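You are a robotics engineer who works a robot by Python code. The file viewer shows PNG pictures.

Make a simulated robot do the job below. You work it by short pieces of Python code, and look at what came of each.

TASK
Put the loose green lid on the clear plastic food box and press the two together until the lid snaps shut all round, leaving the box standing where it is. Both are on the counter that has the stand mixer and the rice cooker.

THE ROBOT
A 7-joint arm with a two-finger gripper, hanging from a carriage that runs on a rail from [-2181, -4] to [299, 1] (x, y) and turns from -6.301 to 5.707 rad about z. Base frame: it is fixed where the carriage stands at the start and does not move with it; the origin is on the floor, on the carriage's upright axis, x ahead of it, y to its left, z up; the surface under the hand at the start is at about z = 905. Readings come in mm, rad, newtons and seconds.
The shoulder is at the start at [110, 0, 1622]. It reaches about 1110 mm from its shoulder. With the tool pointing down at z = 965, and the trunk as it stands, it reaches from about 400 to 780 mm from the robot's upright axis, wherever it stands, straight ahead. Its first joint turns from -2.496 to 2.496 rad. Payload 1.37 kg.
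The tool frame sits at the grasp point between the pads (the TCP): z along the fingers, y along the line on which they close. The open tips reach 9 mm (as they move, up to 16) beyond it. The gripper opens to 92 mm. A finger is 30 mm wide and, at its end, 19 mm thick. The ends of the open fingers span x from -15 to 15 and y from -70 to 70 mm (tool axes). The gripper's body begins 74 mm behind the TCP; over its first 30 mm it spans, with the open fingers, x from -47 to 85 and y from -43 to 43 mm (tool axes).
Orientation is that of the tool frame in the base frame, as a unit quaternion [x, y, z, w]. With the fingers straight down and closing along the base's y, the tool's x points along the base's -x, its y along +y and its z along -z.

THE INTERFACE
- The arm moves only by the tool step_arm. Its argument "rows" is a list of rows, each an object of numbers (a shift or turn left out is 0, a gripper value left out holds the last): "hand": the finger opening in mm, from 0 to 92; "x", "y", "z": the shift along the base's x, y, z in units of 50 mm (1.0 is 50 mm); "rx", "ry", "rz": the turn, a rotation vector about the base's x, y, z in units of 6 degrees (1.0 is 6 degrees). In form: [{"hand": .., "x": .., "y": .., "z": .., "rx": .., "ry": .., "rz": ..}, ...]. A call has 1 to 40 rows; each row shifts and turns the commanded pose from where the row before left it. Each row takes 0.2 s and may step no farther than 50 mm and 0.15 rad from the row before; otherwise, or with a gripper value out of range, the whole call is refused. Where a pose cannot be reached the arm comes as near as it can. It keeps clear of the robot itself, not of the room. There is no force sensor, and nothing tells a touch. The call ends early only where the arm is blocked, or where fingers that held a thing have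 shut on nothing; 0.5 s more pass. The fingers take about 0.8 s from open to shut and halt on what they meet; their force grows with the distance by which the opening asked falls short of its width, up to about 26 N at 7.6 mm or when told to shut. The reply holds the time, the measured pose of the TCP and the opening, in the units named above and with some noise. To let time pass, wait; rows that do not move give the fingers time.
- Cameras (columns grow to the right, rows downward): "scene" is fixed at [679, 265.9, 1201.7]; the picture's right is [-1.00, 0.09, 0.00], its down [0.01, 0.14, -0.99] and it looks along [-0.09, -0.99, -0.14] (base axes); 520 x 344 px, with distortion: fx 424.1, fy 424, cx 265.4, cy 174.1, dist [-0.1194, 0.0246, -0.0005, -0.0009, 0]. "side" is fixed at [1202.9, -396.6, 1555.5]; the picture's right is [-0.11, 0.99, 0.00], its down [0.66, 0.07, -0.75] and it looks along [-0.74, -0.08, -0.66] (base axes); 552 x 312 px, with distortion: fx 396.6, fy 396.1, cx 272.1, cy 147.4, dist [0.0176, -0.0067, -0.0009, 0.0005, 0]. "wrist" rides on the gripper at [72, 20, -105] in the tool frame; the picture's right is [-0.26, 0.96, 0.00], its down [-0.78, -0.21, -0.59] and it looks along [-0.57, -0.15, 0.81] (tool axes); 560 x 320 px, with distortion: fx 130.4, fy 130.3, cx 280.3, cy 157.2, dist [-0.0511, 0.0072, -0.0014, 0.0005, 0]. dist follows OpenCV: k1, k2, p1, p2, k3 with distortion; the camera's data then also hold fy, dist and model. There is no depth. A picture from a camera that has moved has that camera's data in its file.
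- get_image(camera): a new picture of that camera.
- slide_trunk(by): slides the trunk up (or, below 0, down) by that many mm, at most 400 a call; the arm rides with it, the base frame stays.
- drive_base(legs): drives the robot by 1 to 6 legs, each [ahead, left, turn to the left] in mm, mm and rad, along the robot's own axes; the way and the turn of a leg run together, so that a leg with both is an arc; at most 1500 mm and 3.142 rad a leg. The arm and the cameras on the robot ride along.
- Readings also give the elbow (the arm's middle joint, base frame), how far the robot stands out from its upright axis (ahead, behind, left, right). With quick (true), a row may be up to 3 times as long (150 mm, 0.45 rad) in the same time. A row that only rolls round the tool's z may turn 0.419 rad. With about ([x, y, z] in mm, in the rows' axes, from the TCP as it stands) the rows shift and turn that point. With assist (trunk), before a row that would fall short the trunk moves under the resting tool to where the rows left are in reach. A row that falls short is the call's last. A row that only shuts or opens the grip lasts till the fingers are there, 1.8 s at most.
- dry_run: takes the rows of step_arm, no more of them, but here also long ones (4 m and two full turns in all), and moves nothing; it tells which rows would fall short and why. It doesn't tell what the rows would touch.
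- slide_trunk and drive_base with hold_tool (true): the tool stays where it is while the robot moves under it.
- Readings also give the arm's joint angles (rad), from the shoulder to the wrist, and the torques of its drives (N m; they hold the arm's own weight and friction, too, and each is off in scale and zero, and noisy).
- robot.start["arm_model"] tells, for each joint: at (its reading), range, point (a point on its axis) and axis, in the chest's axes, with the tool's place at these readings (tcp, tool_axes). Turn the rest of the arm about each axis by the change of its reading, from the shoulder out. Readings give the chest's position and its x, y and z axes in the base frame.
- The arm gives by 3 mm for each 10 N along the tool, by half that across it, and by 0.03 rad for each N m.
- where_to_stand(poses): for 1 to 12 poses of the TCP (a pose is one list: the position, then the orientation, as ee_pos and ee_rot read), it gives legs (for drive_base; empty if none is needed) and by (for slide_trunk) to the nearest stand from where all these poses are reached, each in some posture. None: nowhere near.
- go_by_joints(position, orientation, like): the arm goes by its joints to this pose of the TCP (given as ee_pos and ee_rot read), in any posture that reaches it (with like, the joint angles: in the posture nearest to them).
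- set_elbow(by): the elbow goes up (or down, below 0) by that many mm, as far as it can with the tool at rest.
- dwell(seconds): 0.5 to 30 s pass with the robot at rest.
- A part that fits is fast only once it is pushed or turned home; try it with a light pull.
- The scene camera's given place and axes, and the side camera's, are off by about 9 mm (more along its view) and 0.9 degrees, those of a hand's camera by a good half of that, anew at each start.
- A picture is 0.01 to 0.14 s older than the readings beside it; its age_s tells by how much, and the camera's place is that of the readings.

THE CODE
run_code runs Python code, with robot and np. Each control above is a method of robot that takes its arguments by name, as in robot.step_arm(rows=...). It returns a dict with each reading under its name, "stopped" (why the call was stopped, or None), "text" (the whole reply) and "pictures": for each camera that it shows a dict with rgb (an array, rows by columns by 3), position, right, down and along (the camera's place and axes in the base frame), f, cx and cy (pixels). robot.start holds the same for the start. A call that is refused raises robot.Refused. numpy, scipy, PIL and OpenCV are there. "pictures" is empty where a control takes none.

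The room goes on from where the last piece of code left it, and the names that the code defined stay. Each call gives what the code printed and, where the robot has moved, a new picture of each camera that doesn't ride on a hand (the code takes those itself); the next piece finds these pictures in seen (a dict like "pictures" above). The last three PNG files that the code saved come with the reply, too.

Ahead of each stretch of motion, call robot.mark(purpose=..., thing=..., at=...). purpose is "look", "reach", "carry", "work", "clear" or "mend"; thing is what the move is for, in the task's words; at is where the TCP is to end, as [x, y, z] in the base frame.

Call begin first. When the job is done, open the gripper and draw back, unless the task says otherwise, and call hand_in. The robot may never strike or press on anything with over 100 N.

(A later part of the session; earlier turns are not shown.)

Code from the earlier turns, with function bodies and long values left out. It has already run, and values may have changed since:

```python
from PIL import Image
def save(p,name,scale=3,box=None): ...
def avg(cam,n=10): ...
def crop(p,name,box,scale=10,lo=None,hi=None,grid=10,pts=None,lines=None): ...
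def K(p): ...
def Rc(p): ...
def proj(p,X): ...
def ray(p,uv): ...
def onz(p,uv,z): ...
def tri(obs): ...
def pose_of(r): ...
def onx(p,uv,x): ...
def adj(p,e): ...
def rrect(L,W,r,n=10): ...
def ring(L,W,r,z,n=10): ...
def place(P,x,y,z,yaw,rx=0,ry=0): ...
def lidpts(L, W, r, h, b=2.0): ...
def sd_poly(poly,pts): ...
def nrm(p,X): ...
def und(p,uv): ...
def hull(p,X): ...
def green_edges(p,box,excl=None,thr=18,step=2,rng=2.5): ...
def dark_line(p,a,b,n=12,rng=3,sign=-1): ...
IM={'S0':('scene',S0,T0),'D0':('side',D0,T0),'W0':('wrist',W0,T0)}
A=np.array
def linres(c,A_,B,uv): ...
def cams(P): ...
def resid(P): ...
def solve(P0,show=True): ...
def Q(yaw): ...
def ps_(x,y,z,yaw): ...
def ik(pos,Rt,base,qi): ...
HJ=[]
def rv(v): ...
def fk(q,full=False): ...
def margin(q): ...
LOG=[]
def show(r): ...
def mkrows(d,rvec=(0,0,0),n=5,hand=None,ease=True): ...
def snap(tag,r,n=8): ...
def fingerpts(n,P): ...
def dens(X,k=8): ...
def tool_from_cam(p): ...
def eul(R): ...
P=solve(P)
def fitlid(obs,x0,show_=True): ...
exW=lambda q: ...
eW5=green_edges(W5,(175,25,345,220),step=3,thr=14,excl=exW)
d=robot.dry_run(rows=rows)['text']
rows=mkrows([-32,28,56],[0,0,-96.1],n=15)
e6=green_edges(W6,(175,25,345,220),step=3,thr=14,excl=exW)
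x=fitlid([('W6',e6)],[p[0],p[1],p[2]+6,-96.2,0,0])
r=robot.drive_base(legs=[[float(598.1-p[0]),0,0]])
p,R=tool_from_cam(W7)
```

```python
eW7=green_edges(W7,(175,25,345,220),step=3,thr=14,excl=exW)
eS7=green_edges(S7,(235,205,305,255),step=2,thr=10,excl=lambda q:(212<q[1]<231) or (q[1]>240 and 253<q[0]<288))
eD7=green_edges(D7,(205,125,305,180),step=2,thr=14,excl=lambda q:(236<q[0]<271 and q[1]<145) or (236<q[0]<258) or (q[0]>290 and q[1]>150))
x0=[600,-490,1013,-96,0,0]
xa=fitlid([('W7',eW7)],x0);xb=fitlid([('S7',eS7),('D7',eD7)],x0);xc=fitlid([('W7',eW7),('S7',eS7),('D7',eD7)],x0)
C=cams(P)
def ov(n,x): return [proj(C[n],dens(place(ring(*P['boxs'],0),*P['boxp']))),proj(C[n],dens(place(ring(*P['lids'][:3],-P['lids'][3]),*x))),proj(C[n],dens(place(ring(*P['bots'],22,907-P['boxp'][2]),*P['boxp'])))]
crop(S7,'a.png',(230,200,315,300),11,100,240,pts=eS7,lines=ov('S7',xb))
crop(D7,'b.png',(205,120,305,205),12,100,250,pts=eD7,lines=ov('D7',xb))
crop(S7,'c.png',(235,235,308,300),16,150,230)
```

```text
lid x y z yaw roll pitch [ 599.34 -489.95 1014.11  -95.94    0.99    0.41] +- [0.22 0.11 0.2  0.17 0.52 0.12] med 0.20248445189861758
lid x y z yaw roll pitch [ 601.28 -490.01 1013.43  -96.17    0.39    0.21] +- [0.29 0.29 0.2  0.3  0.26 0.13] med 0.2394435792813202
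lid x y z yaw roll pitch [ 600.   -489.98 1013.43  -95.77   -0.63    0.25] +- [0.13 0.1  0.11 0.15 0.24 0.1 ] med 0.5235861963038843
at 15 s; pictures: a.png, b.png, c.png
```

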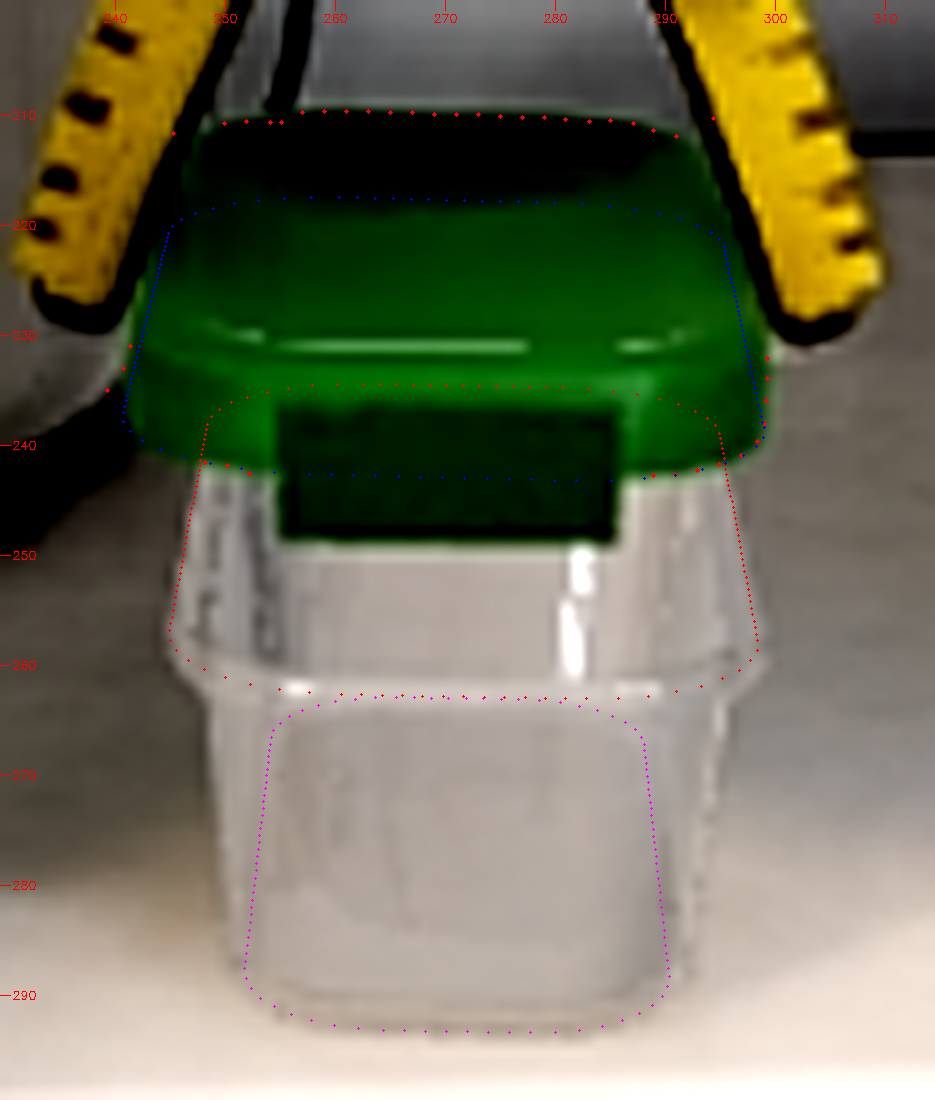

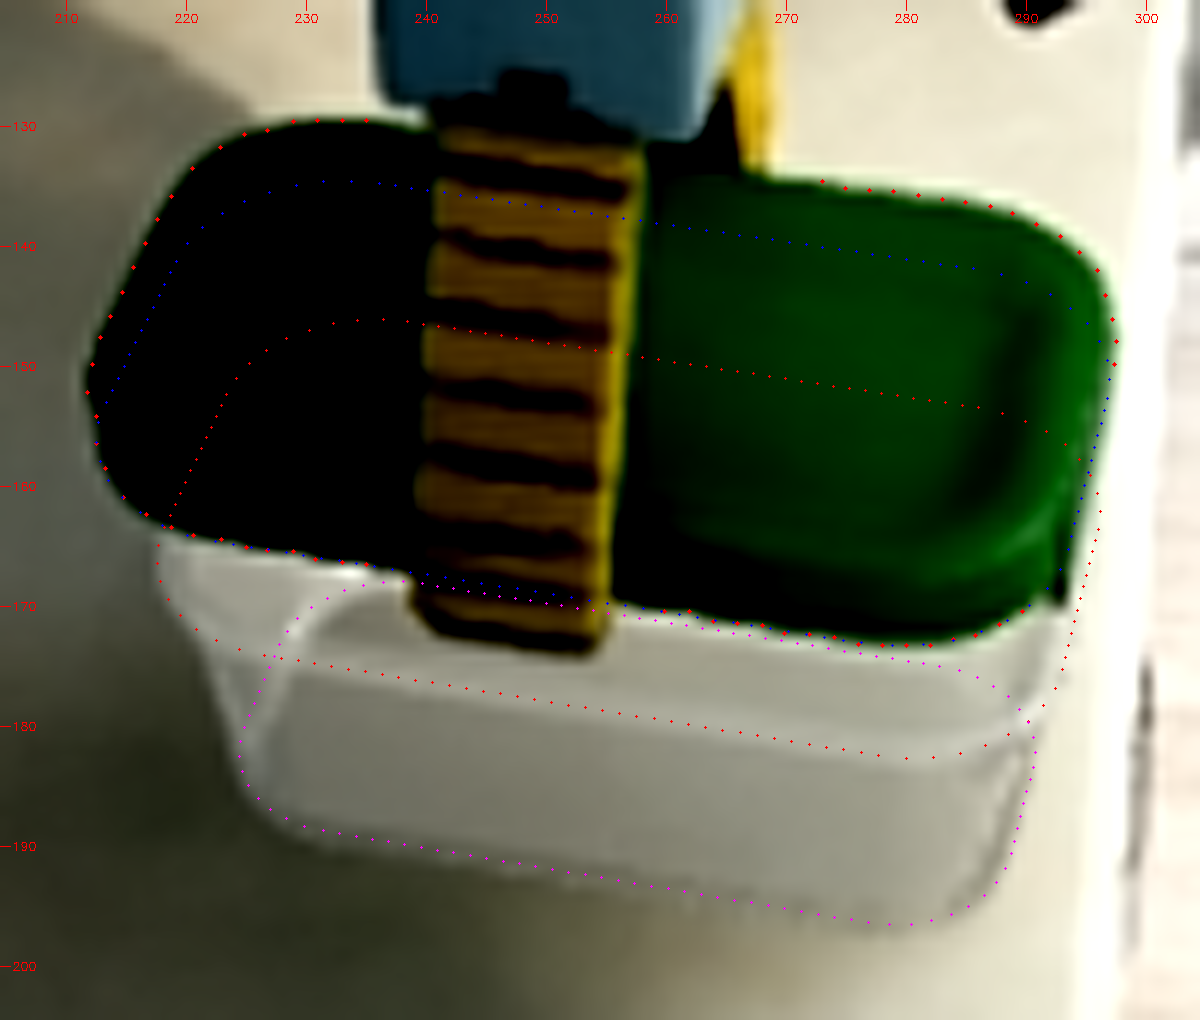

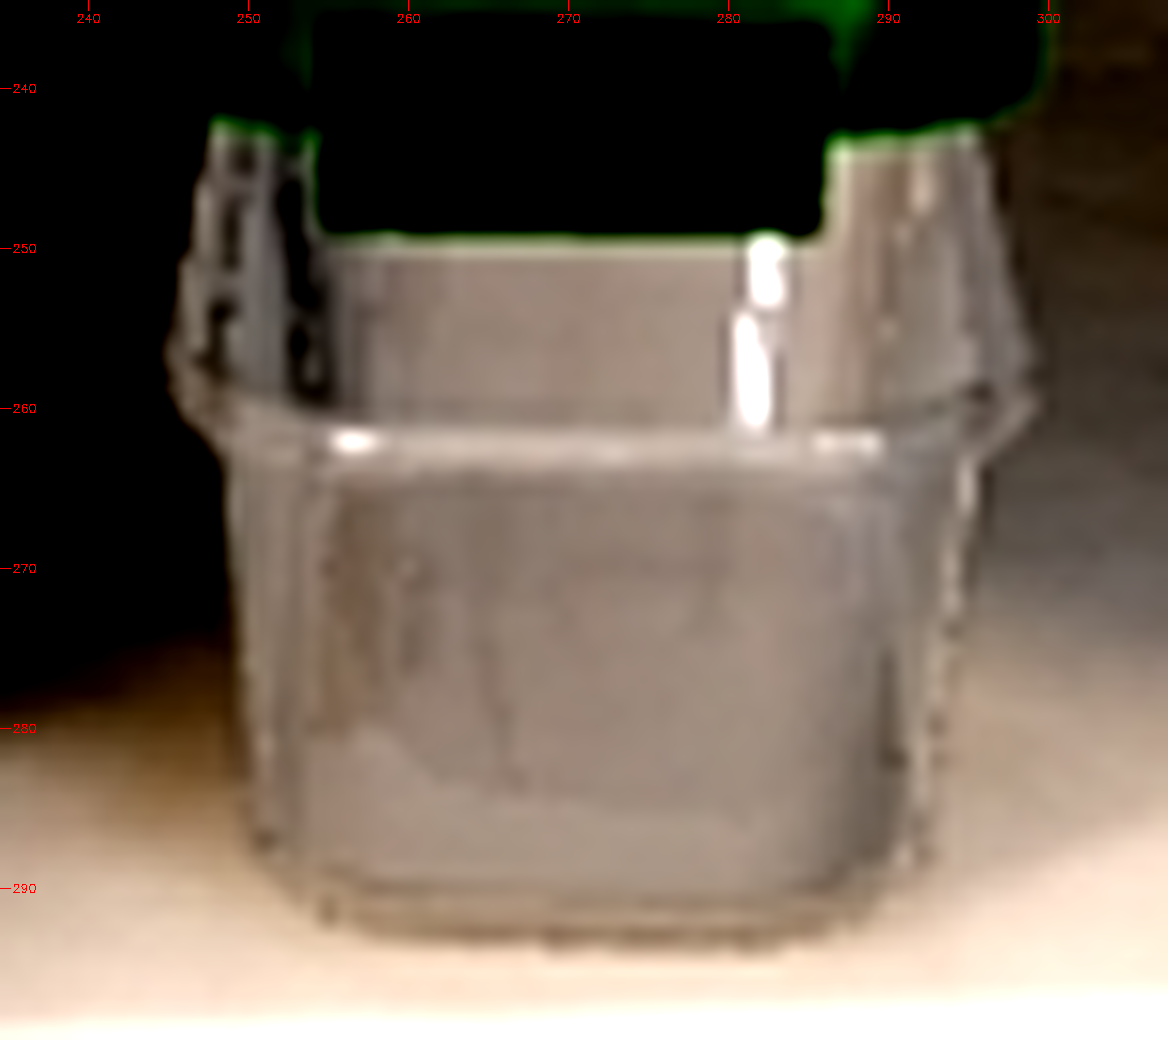

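```python
r=robot.step_arm(rows=mkrows([-3.2,3.2,-20],n=3));show(r)
snap('8',r,10)
def meas(tag,x0,fing=True):
    C=cams(P);S=IM['S'+tag][1];D=IM['D'+tag][1]
    ds=proj(C['S'+tag],[x0[:3]])[0]-proj(C['S7'],[xb[:3]])[0];dd=proj(C['D'+tag],[x0[:3]])[0]-proj(C['D7'],[xb[:3]])[0]
    def exS(q):
        q=q-ds; return (211.5<q[1]<231) or (q[1]>240 and 253<q[0]<288)
    def exD(q):
        q=q-dd; return (236<q[0]<271 and q[1]<145) or (236<q[0]<258) or (q[0]>289 and q[1]>150)
    eS=green_edges(S,(235,205,310,285),step=1,thr=10,excl=exS);eD=green_edges(D,(205,125,305,195),step=2,thr=14,excl=exD)
    x=fitlid([('S'+tag,eS),('D'+tag,eD)],x0);return x,eS,eD
p,R=pose_of(r)
x8,eS8,eD8=meas('8',np.r_[p+[0,0,6],-96,0,0]);C=cams(P)
crop(S8,'a.png',(230,210,315,300),12,60,240,pts=eS8,lines=ov('S8',x8))
crop(D8,'b.png',(205,125,305,205),12,60,250,pts=eD8,lines=ov('D8',x8))
```

```text
t 17.1 stopped None pos [ 599.9 -486.1  987.6] rpy [  0.15   0.17 -95.91] w 94.1
  q [1.623, 0.475, -0.531, 0.04, -0.126, -0.552, 1.093] tau [2.11, 16.39, -1.51, 4.39, 0.21, -0.13, 0.19] base [50.5, 0.3, 0.0] chest [49.7, -0.2, 1400.8]
lid x y z yaw roll pitch [ 599.16 -486.5   992.87  -96.03    0.09    0.19] +- [0.25 0.28 0.15 0.27 0.21 0.09] med 0.16431734500812364
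at 17 s; pictures: scene, side, a.png, b.png
```

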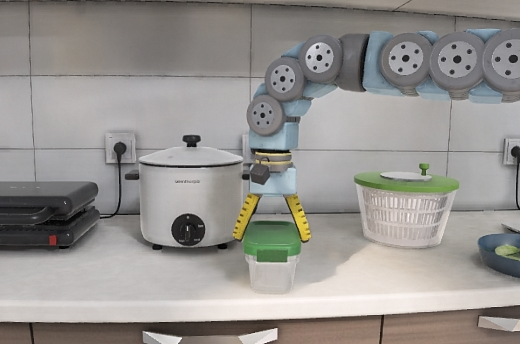

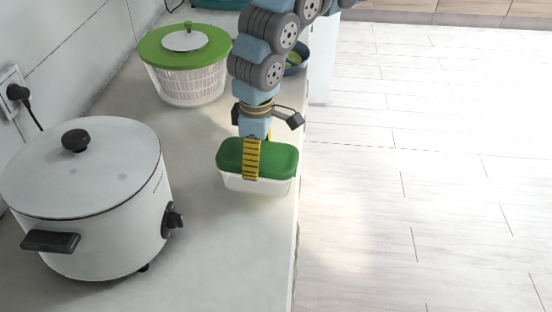

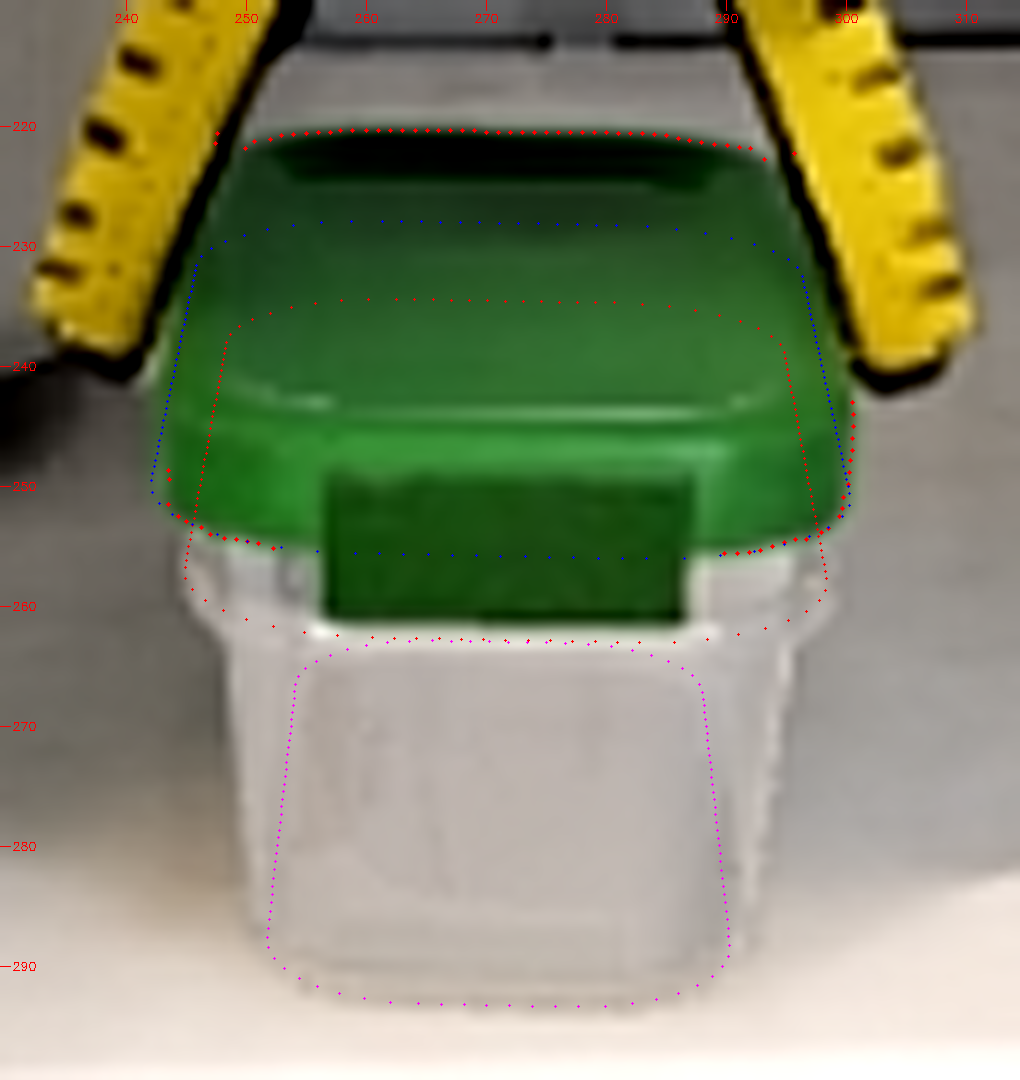

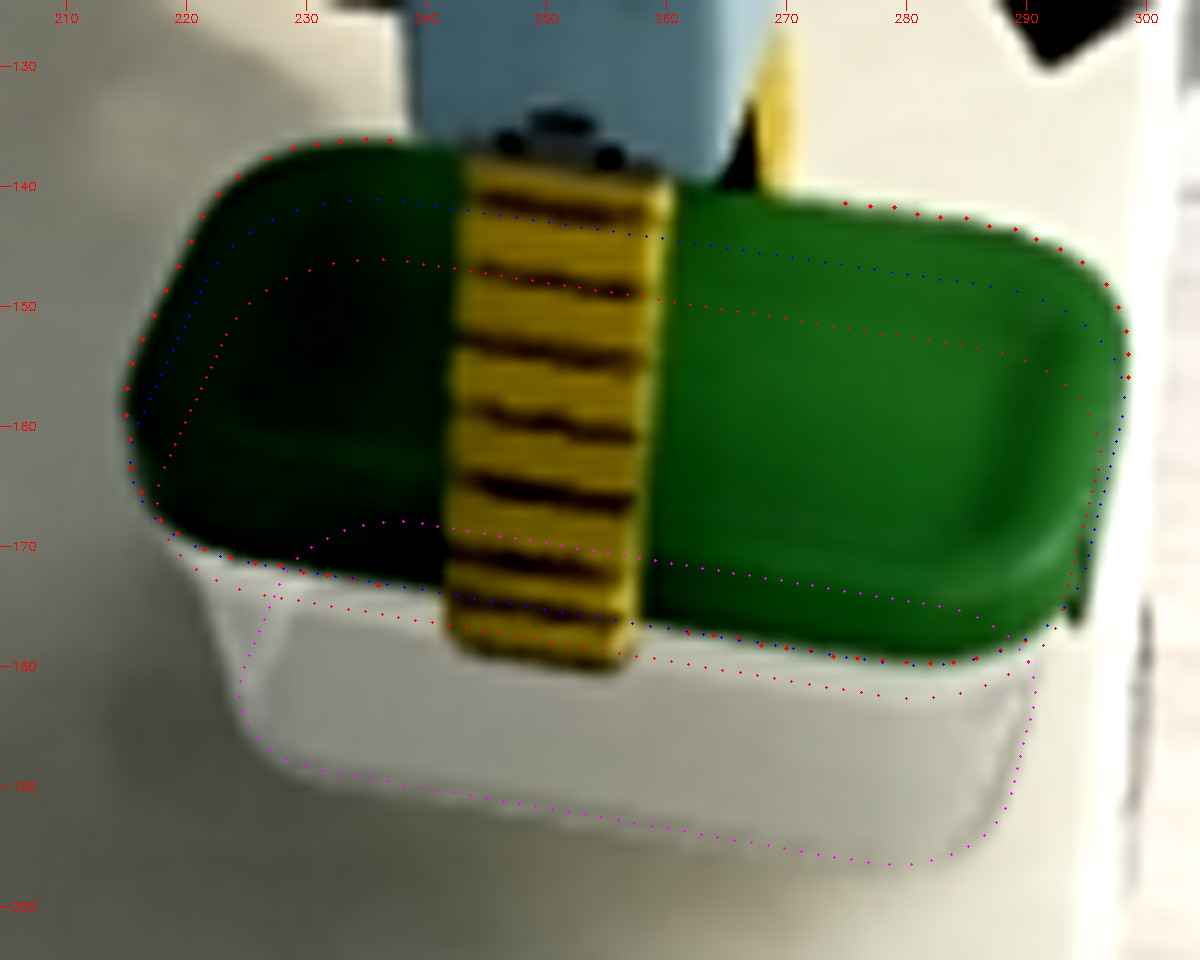

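```python
rows=mkrows([-1.1,-0.2,-4],n=1)+mkrows([0,0,-15],n=3,ease=False)
r=robot.step_arm(rows=rows);show(r)
snap('9',r,8)
p,R=pose_of(r)
x9,eS9,eD9=meas('9',np.r_[p+[0,0,6],-96,0,0]);C=cams(P)
fitlid([('W9',green_edges(W9,(175,25,345,220),step=3,thr=14,excl=exW))],x9)
crop(S9,'a.png',(230,215,315,300),12,40,240,lines=ov('S9',x9))
crop(D9,'b.png',(205,130,305,205),12,40,250,lines=ov('D9',x9))
```

```text
t 18.3 stopped None pos [ 599.1 -487.   974.4] rpy [  1.06  -0.03 -96.  ] w 95.8
  q [1.642, 0.469, -0.536, 0.031, -0.133, -0.534, 1.087] tau [2.25, 1.75, 1.97, -11.79, -0.55, -1.95, 0.22] base [50.5, 0.3, 0.0] chest [50.4, -1.3, 1400.8]
lid x y z yaw roll pitch [ 598.91 -487.6   980.24  -96.15    2.34    1.14] +- [0.27 0.29 0.16 0.28 0.21 0.09] med 0.2368683722324347
lid x y z yaw roll pitch [ 596.96 -486.84  981.6   -95.9     3.33    1.25] +- [0.21 0.1  0.2  0.17 0.49 0.12] med 0.2600761572250813
at 18 s; pictures: scene, side, a.png, b.png
```

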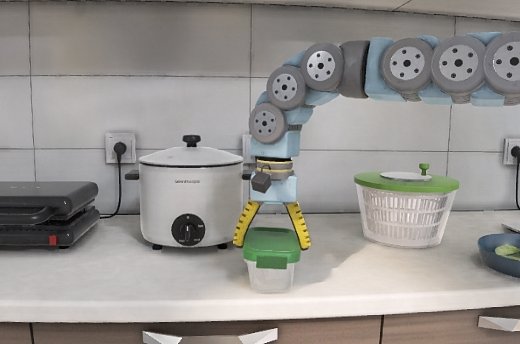

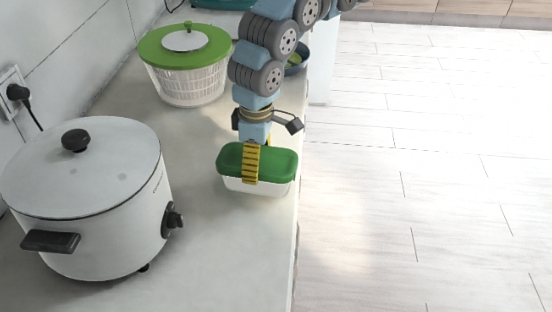

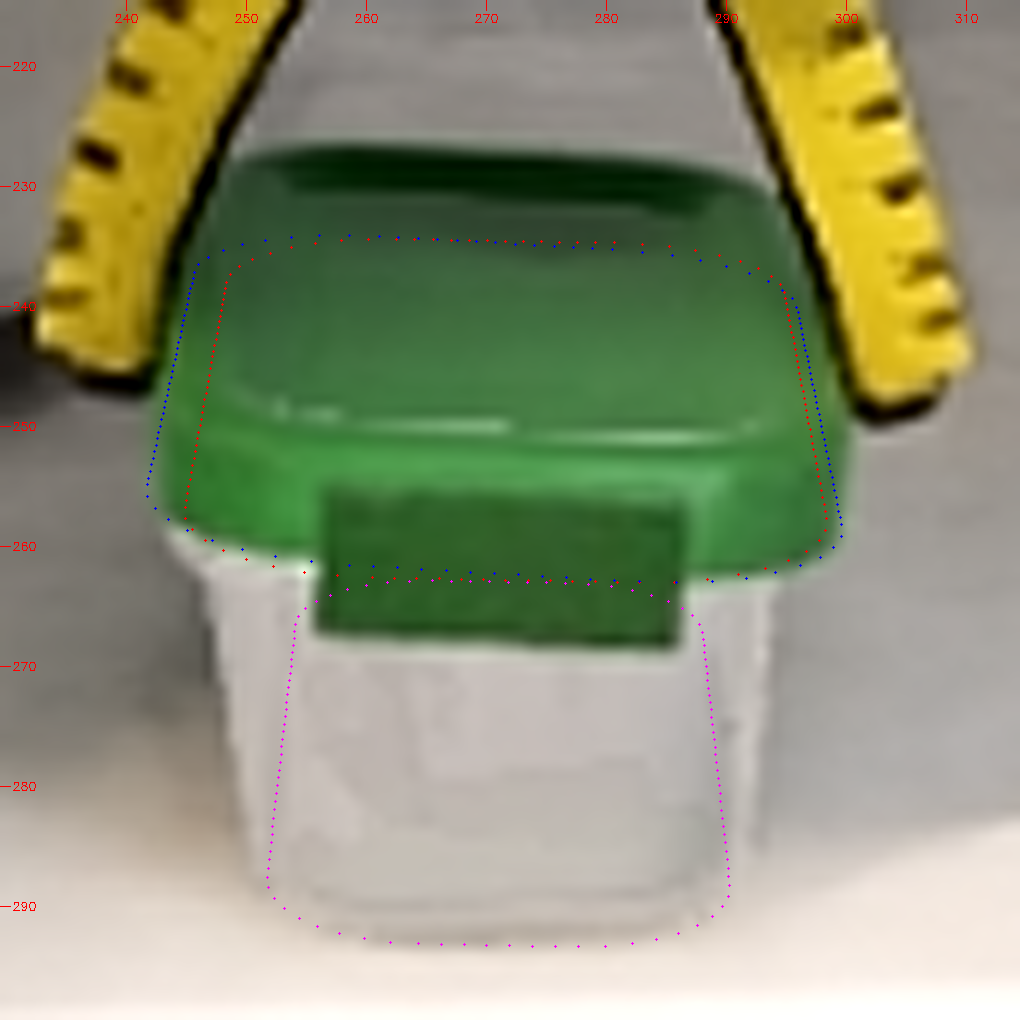

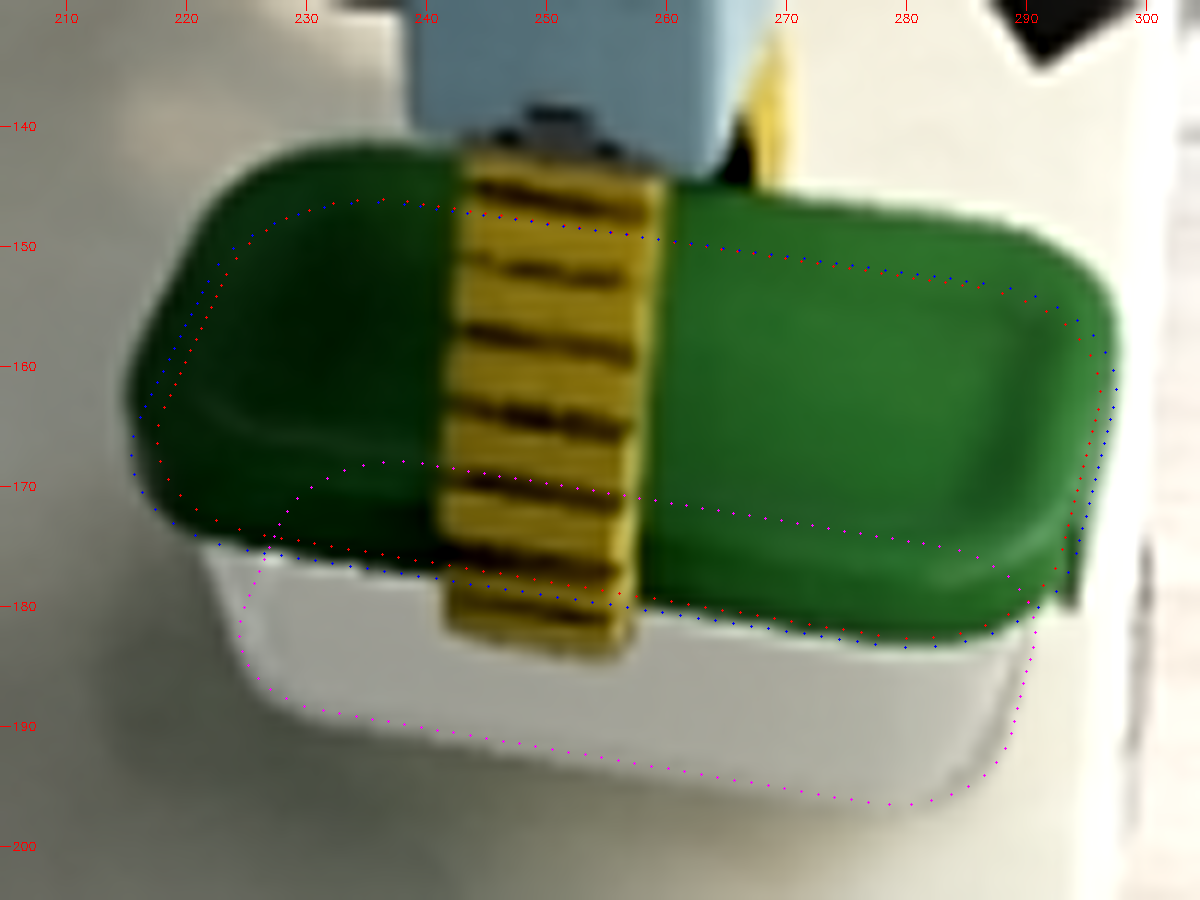

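```python
S9=avg('scene',16);D9=avg('side',16)
def pair(ps,name,box,scale,lo,hi):
    ims=[]
    for p in ps:
        crop(p,'/tmp/t.bmp',box,scale,lo,hi,grid=5 if scale>11 else 10);ims.append(A(Image.open('/tmp/t.bmp')))
    Image.fromarray(np.hstack(ims)).save(name)
pair([S8,S9],'a.png',(236,235,306,300),12,70,230)
pair([D8,D9],'b.png',(210,150,302,205),10,90,240)
Y=lambda p:np.asarray(p['rgb'],float)@[0.299,0.587,0.114]
np.set_printoptions(linewidth=200)
for nm,p in(('S8',S8),('S9',S9)):
    print(nm)
    for v in (256,258,260,262,264,268,275,282,288): print(v,Y(p)[v,240:254].round().astype(int),Y(p)[v,289:302].round().astype(int))
    for u in (258,265,272,279,286): print('u',u,Y(p)[286:298,u].round().astype(int))
crop(W9,'c.png',(170,30,400,250),5)
```

```text
S8
256 [130 129 132 130 124 156 149 153 154 182 183 182 176 145] [167 170 175 181 188 197 199 170 160 166 172 163 165]
258 [131 130 130 127 123 148 175 168 153 167 177 177 172 148] [187 188 189 191 194 197 190 168 184 181 166 162 165]
260 [127 127 126 126 124 127 171 174 169 179 190 188 184 172] [184 185 184 184 179 182 179 172 178 186 178 163 166]
262 [128 128 129 130 129 127 125 141 176 189 192 192 191 189] [217 193 191 192 189 188 183 182 183 171 167 169 168]
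264 [131 130 133 130 131 130 130 128 135 176 185 188 190 189] [192 191 192 188 186 186 199 162 165 168 169 171 172]
268 [132 132 132 132 131 128 127 125 124 171 183 186 188 186] [187 190 185 183 186 191 178 163 166 168 169 170 172]
275 [143 144 144 144 141 142 143 144 142 147 182 187 185 183] [183 181 188 189 195 187 172 174 174 176 177 176 178]
282 [171 170 170 166 162 161 161 161 162 159 168 188 182 180] [176 170 176 200 184 180 184 185 186 186 186 188 188]
288 [202 200 200 200 199 199 198 197 195 194 189 184 188 188] [178 186 201 189 194 203 203 205 205 207 208 210 214]
u 258 [190 187 187 189 182 194 192 200 218 222 224 227]
u 265 [191 188 189 191 186 191 195 190 214 224 225 226]
u 272 [195 192 191 192 190 189 197 191 212 225 225 228]
u 279 [198 193 192 193 191 189 196 190 205 225 226 230]
u 286 [186 186 185 185 182 190 191 199 216 222 227 230]
S9
256 [132 133 132 123 108 106 109 110 110 114 117 117 122 127] [138 131 123 118 115 115 112 108 110 112 120 149 164]
258 [132 132 129 134 129 106 104 107 114 114 114 117 121 124] [129 124 120 120 118 118 114 110 111 112 125 161 168]
260 [127 126 123 125 156 178 174 163 153 147 130 124 122 115] [122 119 118 117 114 113 110 107 107 113 141 163 165]
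262 [128 128 127 124 122 133 160 191 191 192 191 193 197 196] [116 117 115 113 124 130 134 145 164 167 167 166 166]
264 [131 130 129 127 126 122 115 154 177 184 187 189 187 186] [192 187 185 187 192 177 161 162 163 165 167 169 170]
268 [128 126 124 120 117 115 112 107 175 184 185 187 188 184] [184 186 184 186 190 158 155 160 162 164 166 167 169]
275 [138 137 135 131 130 134 135 135 132 178 187 188 183 182] [175 165 179 196 180 163 165 168 169 169 172 173 174]
282 [169 168 168 165 161 157 156 155 155 154 175 187 181 183] [174 172 187 184 168 171 174 175 176 178 178 180 181]
288 [202 200 200 199 197 196 195 193 190 188 183 179 180 186] [187 192 198 197 199 201 202 202 203 205 207 211 215]
u 258 [188 189 189 185 186 190 187 203 218 222 223 227]
u 265 [190 191 192 188 181 189 183 182 213 225 225 227]
u 272 [192 191 191 187 189 189 179 189 212 223 224 228]
u 279 [191 191 191 184 189 190 180 194 214 224 225 229]
u 286 [179 177 174 185 188 189 195 209 220 224 226 231]
at 18 s; pictures: a.png, b.png, c.png
```

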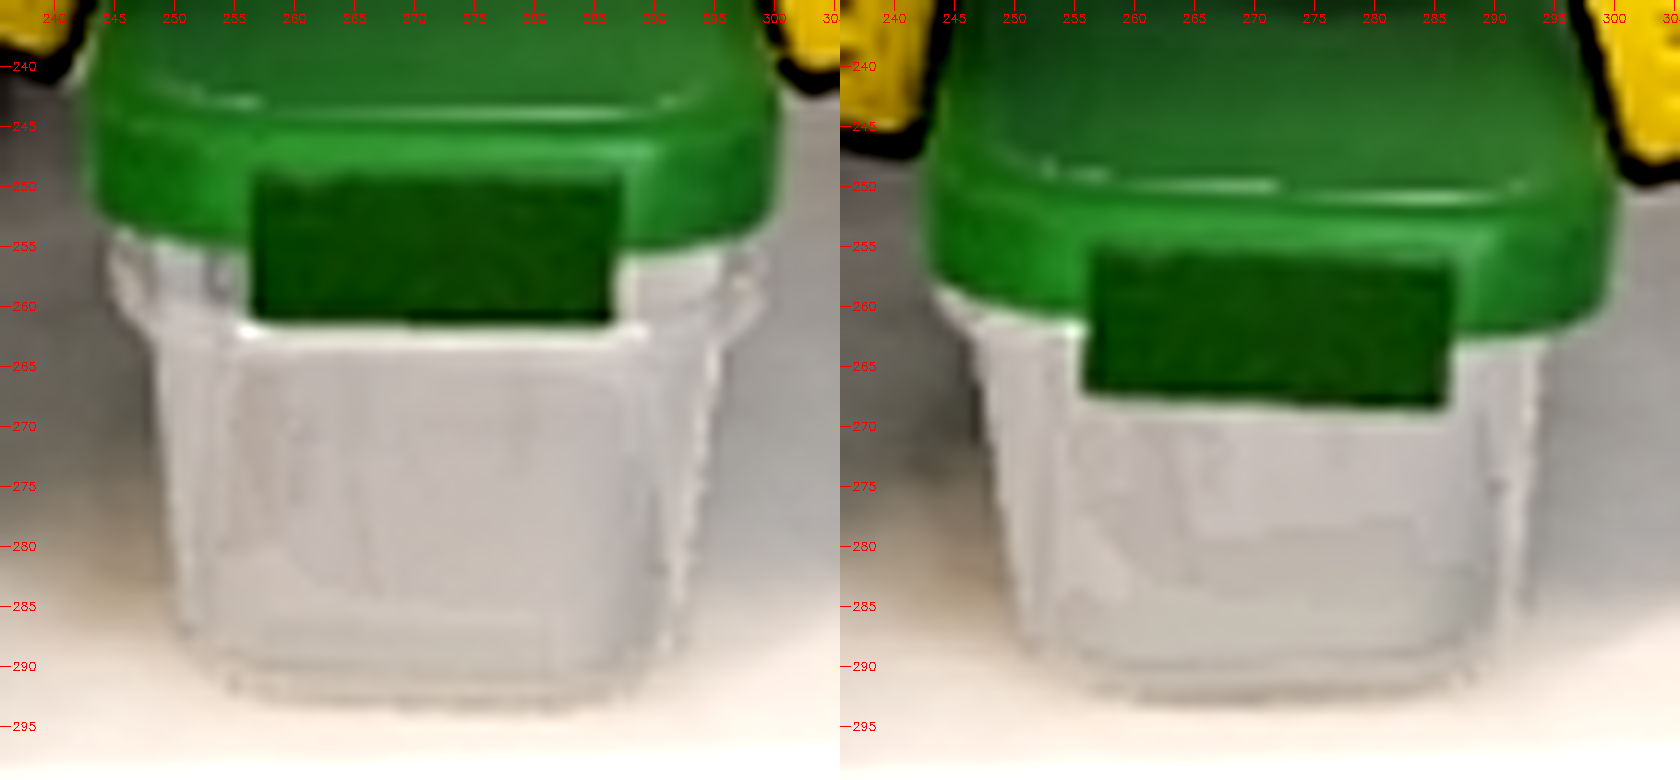

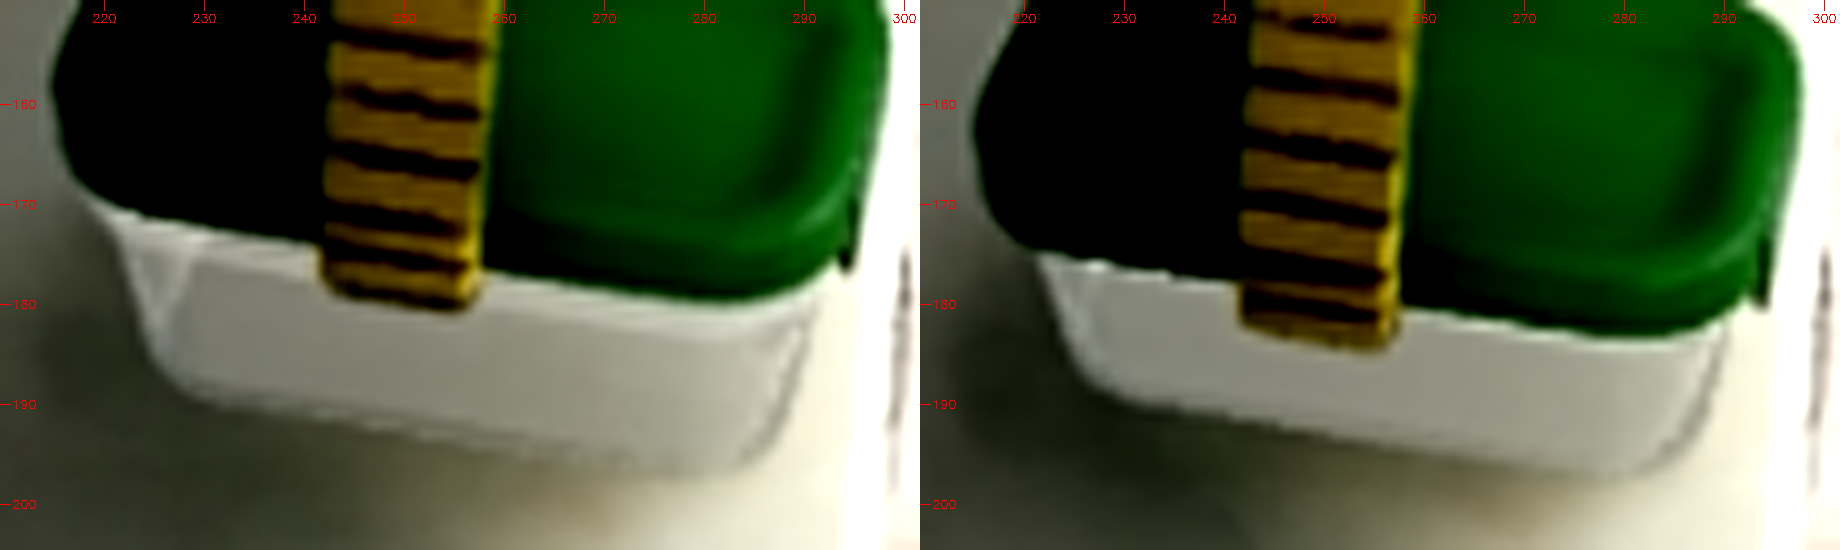

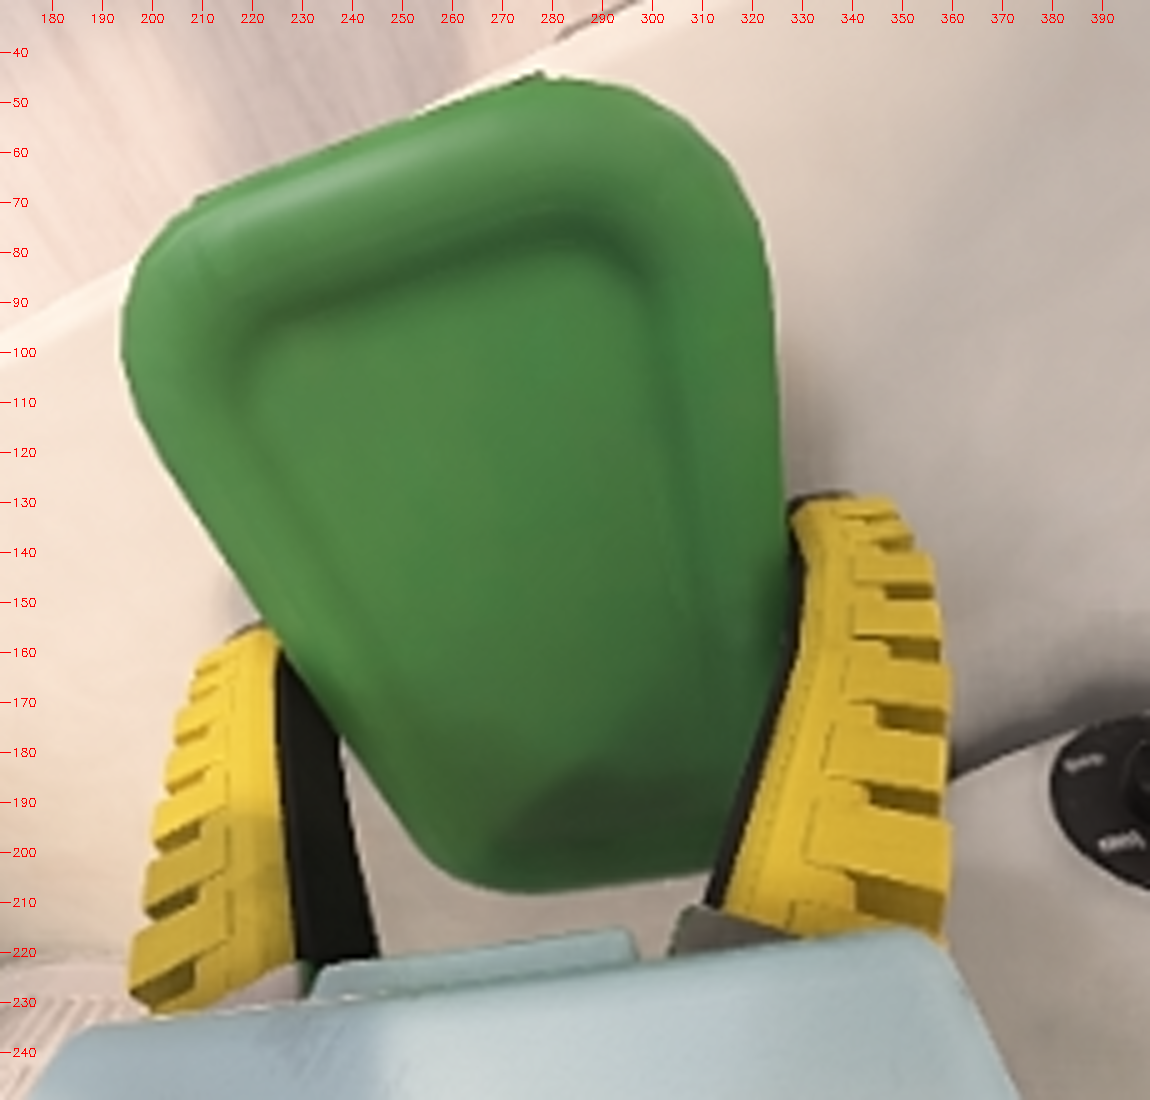

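```python
def jac(q):
    p,R,pts,axs=fk(A(q),True);J=np.zeros((6,7))
    for pt,ax,j in zip(pts,axs,HJ):
        J[:3,j]+=np.cross(ax,(p-pt)/1000);J[3:,j]+=ax
    return J
def wrench(r,r0):
    J=jac(r['joint angles']);dt=A(r['joint torques'])-A(r0['joint torques'])
    sg=A([0.6,1.2,0.6,1.2,0.12,0.15,0.06]);pr=A([15,15,100,2,2,0.5])
    M=np.vstack([-J.T/sg[:,None],np.diag(1/pr)]);w=np.linalg.lstsq(M,np.r_[dt/sg,np.zeros(6)],rcond=None)[0]
    print('dt',dt,'wrench',w,'+-',np.sqrt(np.diag(np.linalg.inv(M.T@M))),'res',-J.T@w-dt);return w
print(jac(LOG[-1]['joint angles']))
w=wrench(LOG[-1],LOG[-2])
for r_ in LOG[-3:]:
    p,R=fk(A(r_['joint angles']));print(p+[50,0,1400],eul(R),r_['ee_pos'],eul(pose_of(r_)[1]))
for n in('7','8','9'):
    p,R=tool_from_cam(IM['W'+n][1]);print(p,eul(R))
```

```text
[[-0.48 -0.08 -0.69  0.89  0.17  0.66  0.  ]
 [-0.44 -1.12 -0.85 -0.8   0.26 -0.43 -0.  ]
 [ 0.    1.23 -0.15  1.31  0.    0.14  0.  ]
 [ 0.   -2.99  0.02 -2.16  0.83 -1.65  0.02]
 [ 0.    0.21  0.33 -3.32 -0.55 -2.51  0.  ]
 [-1.    0.   -1.97 -0.57  0.04 -0.03 -1.  ]]
dt [  0.14 -14.64   3.48 -16.18  -0.76  -1.82   0.03] wrench [-1.99  2.83 13.52 -0.2  -0.85  0.03] +- [3.05 2.43 0.91 0.65 0.78 0.06] res [ 0.17  0.58 -0.09 -0.67  0.02  0.01  0.  ]
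[ 604.12 -487.15 1009.13] [  0.09  -0.09 -95.66] [600.8, -490.3, 1007.3] [  0.15   0.17 -95.91]
[ 603.6  -482.25  987.87] [  0.15   0.03 -95.68] [599.9, -486.1, 987.6] [  0.15   0.17 -95.91]
[ 600.99 -482.36  971.81] [  0.94   0.21 -95.62] [599.1, -487.0, 974.4] [  1.06  -0.03 -96.  ]
[ 599.73 -490.   1007.77] [  0.14   0.06 -96.09]
[ 597.58 -486.61  987.84] [  0.19   0.07 -96.04]
[ 597.3  -486.86  974.25] [  1.13  -0.02 -96.02]
at 18 s; pictures: none, as the robot has not moved
```

```python
robot.mark(purpose='mend',thing='green lid',at=[599,-487,972])
ax=A([np.cos(np.radians(83.9)),np.sin(np.radians(83.9)),0])
rows=mkrows([0.5,0,7.2],ax*-4,n=2)+mkrows([1.2,-0.1,0],n=1)
r=robot.step_arm(rows=rows,about=[0,0,-11]);show(r)
snap('10',r,12)
p,R=pose_of(r)
x10,eS_,eD_=meas('10',np.r_[p+[0,0,6],-96,4,0]);C=cams(P)
w=wrench(r,LOG[-3])
pair([S8,S10],'a.png',(236,225,306,300),12,70,230)
pair([D8,D10],'b.png',(210,135,302,205),10,50,240)
for nm,p in(('S10',S10),):
    for v in (256,258,260,262,264,268,275,282,288): print(v,Y(p)[v,240:254].round().astype(int),Y(p)[v,289:302].round().astype(int))
    for u in (258,265,272,279,286): print('u',u,Y(p)[286:298,u].round().astype(int))
```

```text
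t 19.2 stopped None pos [ 597.6 -486.5  976. ] rpy [  4.14  -0.03 -95.92] w 93.9
  q [1.724, 0.463, -0.579, 0.033, -0.138, -0.52, 1.087] tau [1.62, 14.52, -1.97, 4.32, 0.36, -0.15, 0.11] base [50.5, 0.3, 0.0] chest [50.4, 0.4, 1399.3]
lid x y z yaw roll pitch [ 597.37 -486.42  980.81  -96.32    4.56    1.07] +- [0.27 0.29 0.17 0.28 0.22 0.1 ] med 0.23249867314675352
dt [-0.49 -1.87 -0.46 -0.07  0.15 -0.02 -0.08] wrench [-0.82  0.11  0.67 -0.14 -0.1  -0.09] +- [2.96 2.36 0.9  0.63 0.74 0.07] res [ 0.06  0.74 -0.03 -0.72  0.02  0.01  0.  ]
256 [133 132 133 133 115 102 103 108 109 110 114 117 119 126] [149 138 128 119 114 114 114 112 108 108 112 122 160]
258 [132 132 130 130 139 160 165 123 110 114 112 115 121 123] [135 125 122 118 115 113 112 109 110 111 114 135 163]
260 [128 127 124 125 124 154 176 175 170 195 194 168 149 135] [131 123 119 118 116 115 112 109 108 108 116 151 168]
262 [129 130 130 128 126 124 129 148 186 190 191 191 190 189] [124 119 119 118 114 112 110 107 107 141 160 166 167]
264 [133 131 132 133 130 130 128 123 170 185 184 188 187 187] [196 195 194 192 191 196 187 164 164 165 166 168 170]
268 [129 128 127 124 120 119 116 113 133 178 185 188 185 185] [190 186 183 181 185 190 153 158 161 163 165 166 167]
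275 [140 140 139 137 136 137 139 137 134 166 186 187 183 185] [174 185 186 189 196 165 162 165 167 168 168 170 173]
282 [169 169 169 166 162 159 157 157 155 155 180 187 181 183] [175 176 191 196 175 171 173 174 175 174 175 178 180]
288 [201 200 200 200 198 198 197 194 191 187 185 190 183 179] [183 193 196 188 196 200 201 202 202 203 205 209 212]
u 258 [185 187 188 189 183 192 192 198 216 221 223 226]
u 265 [188 188 188 191 187 187 192 187 207 224 224 227]
u 272 [189 190 190 191 190 187 193 188 210 225 224 228]
u 279 [189 191 190 192 189 187 196 189 204 224 225 229]
u 286 [177 178 178 178 178 187 190 199 216 222 225 230]
at 19 s; pictures: scene, side, a.png, b.png
```

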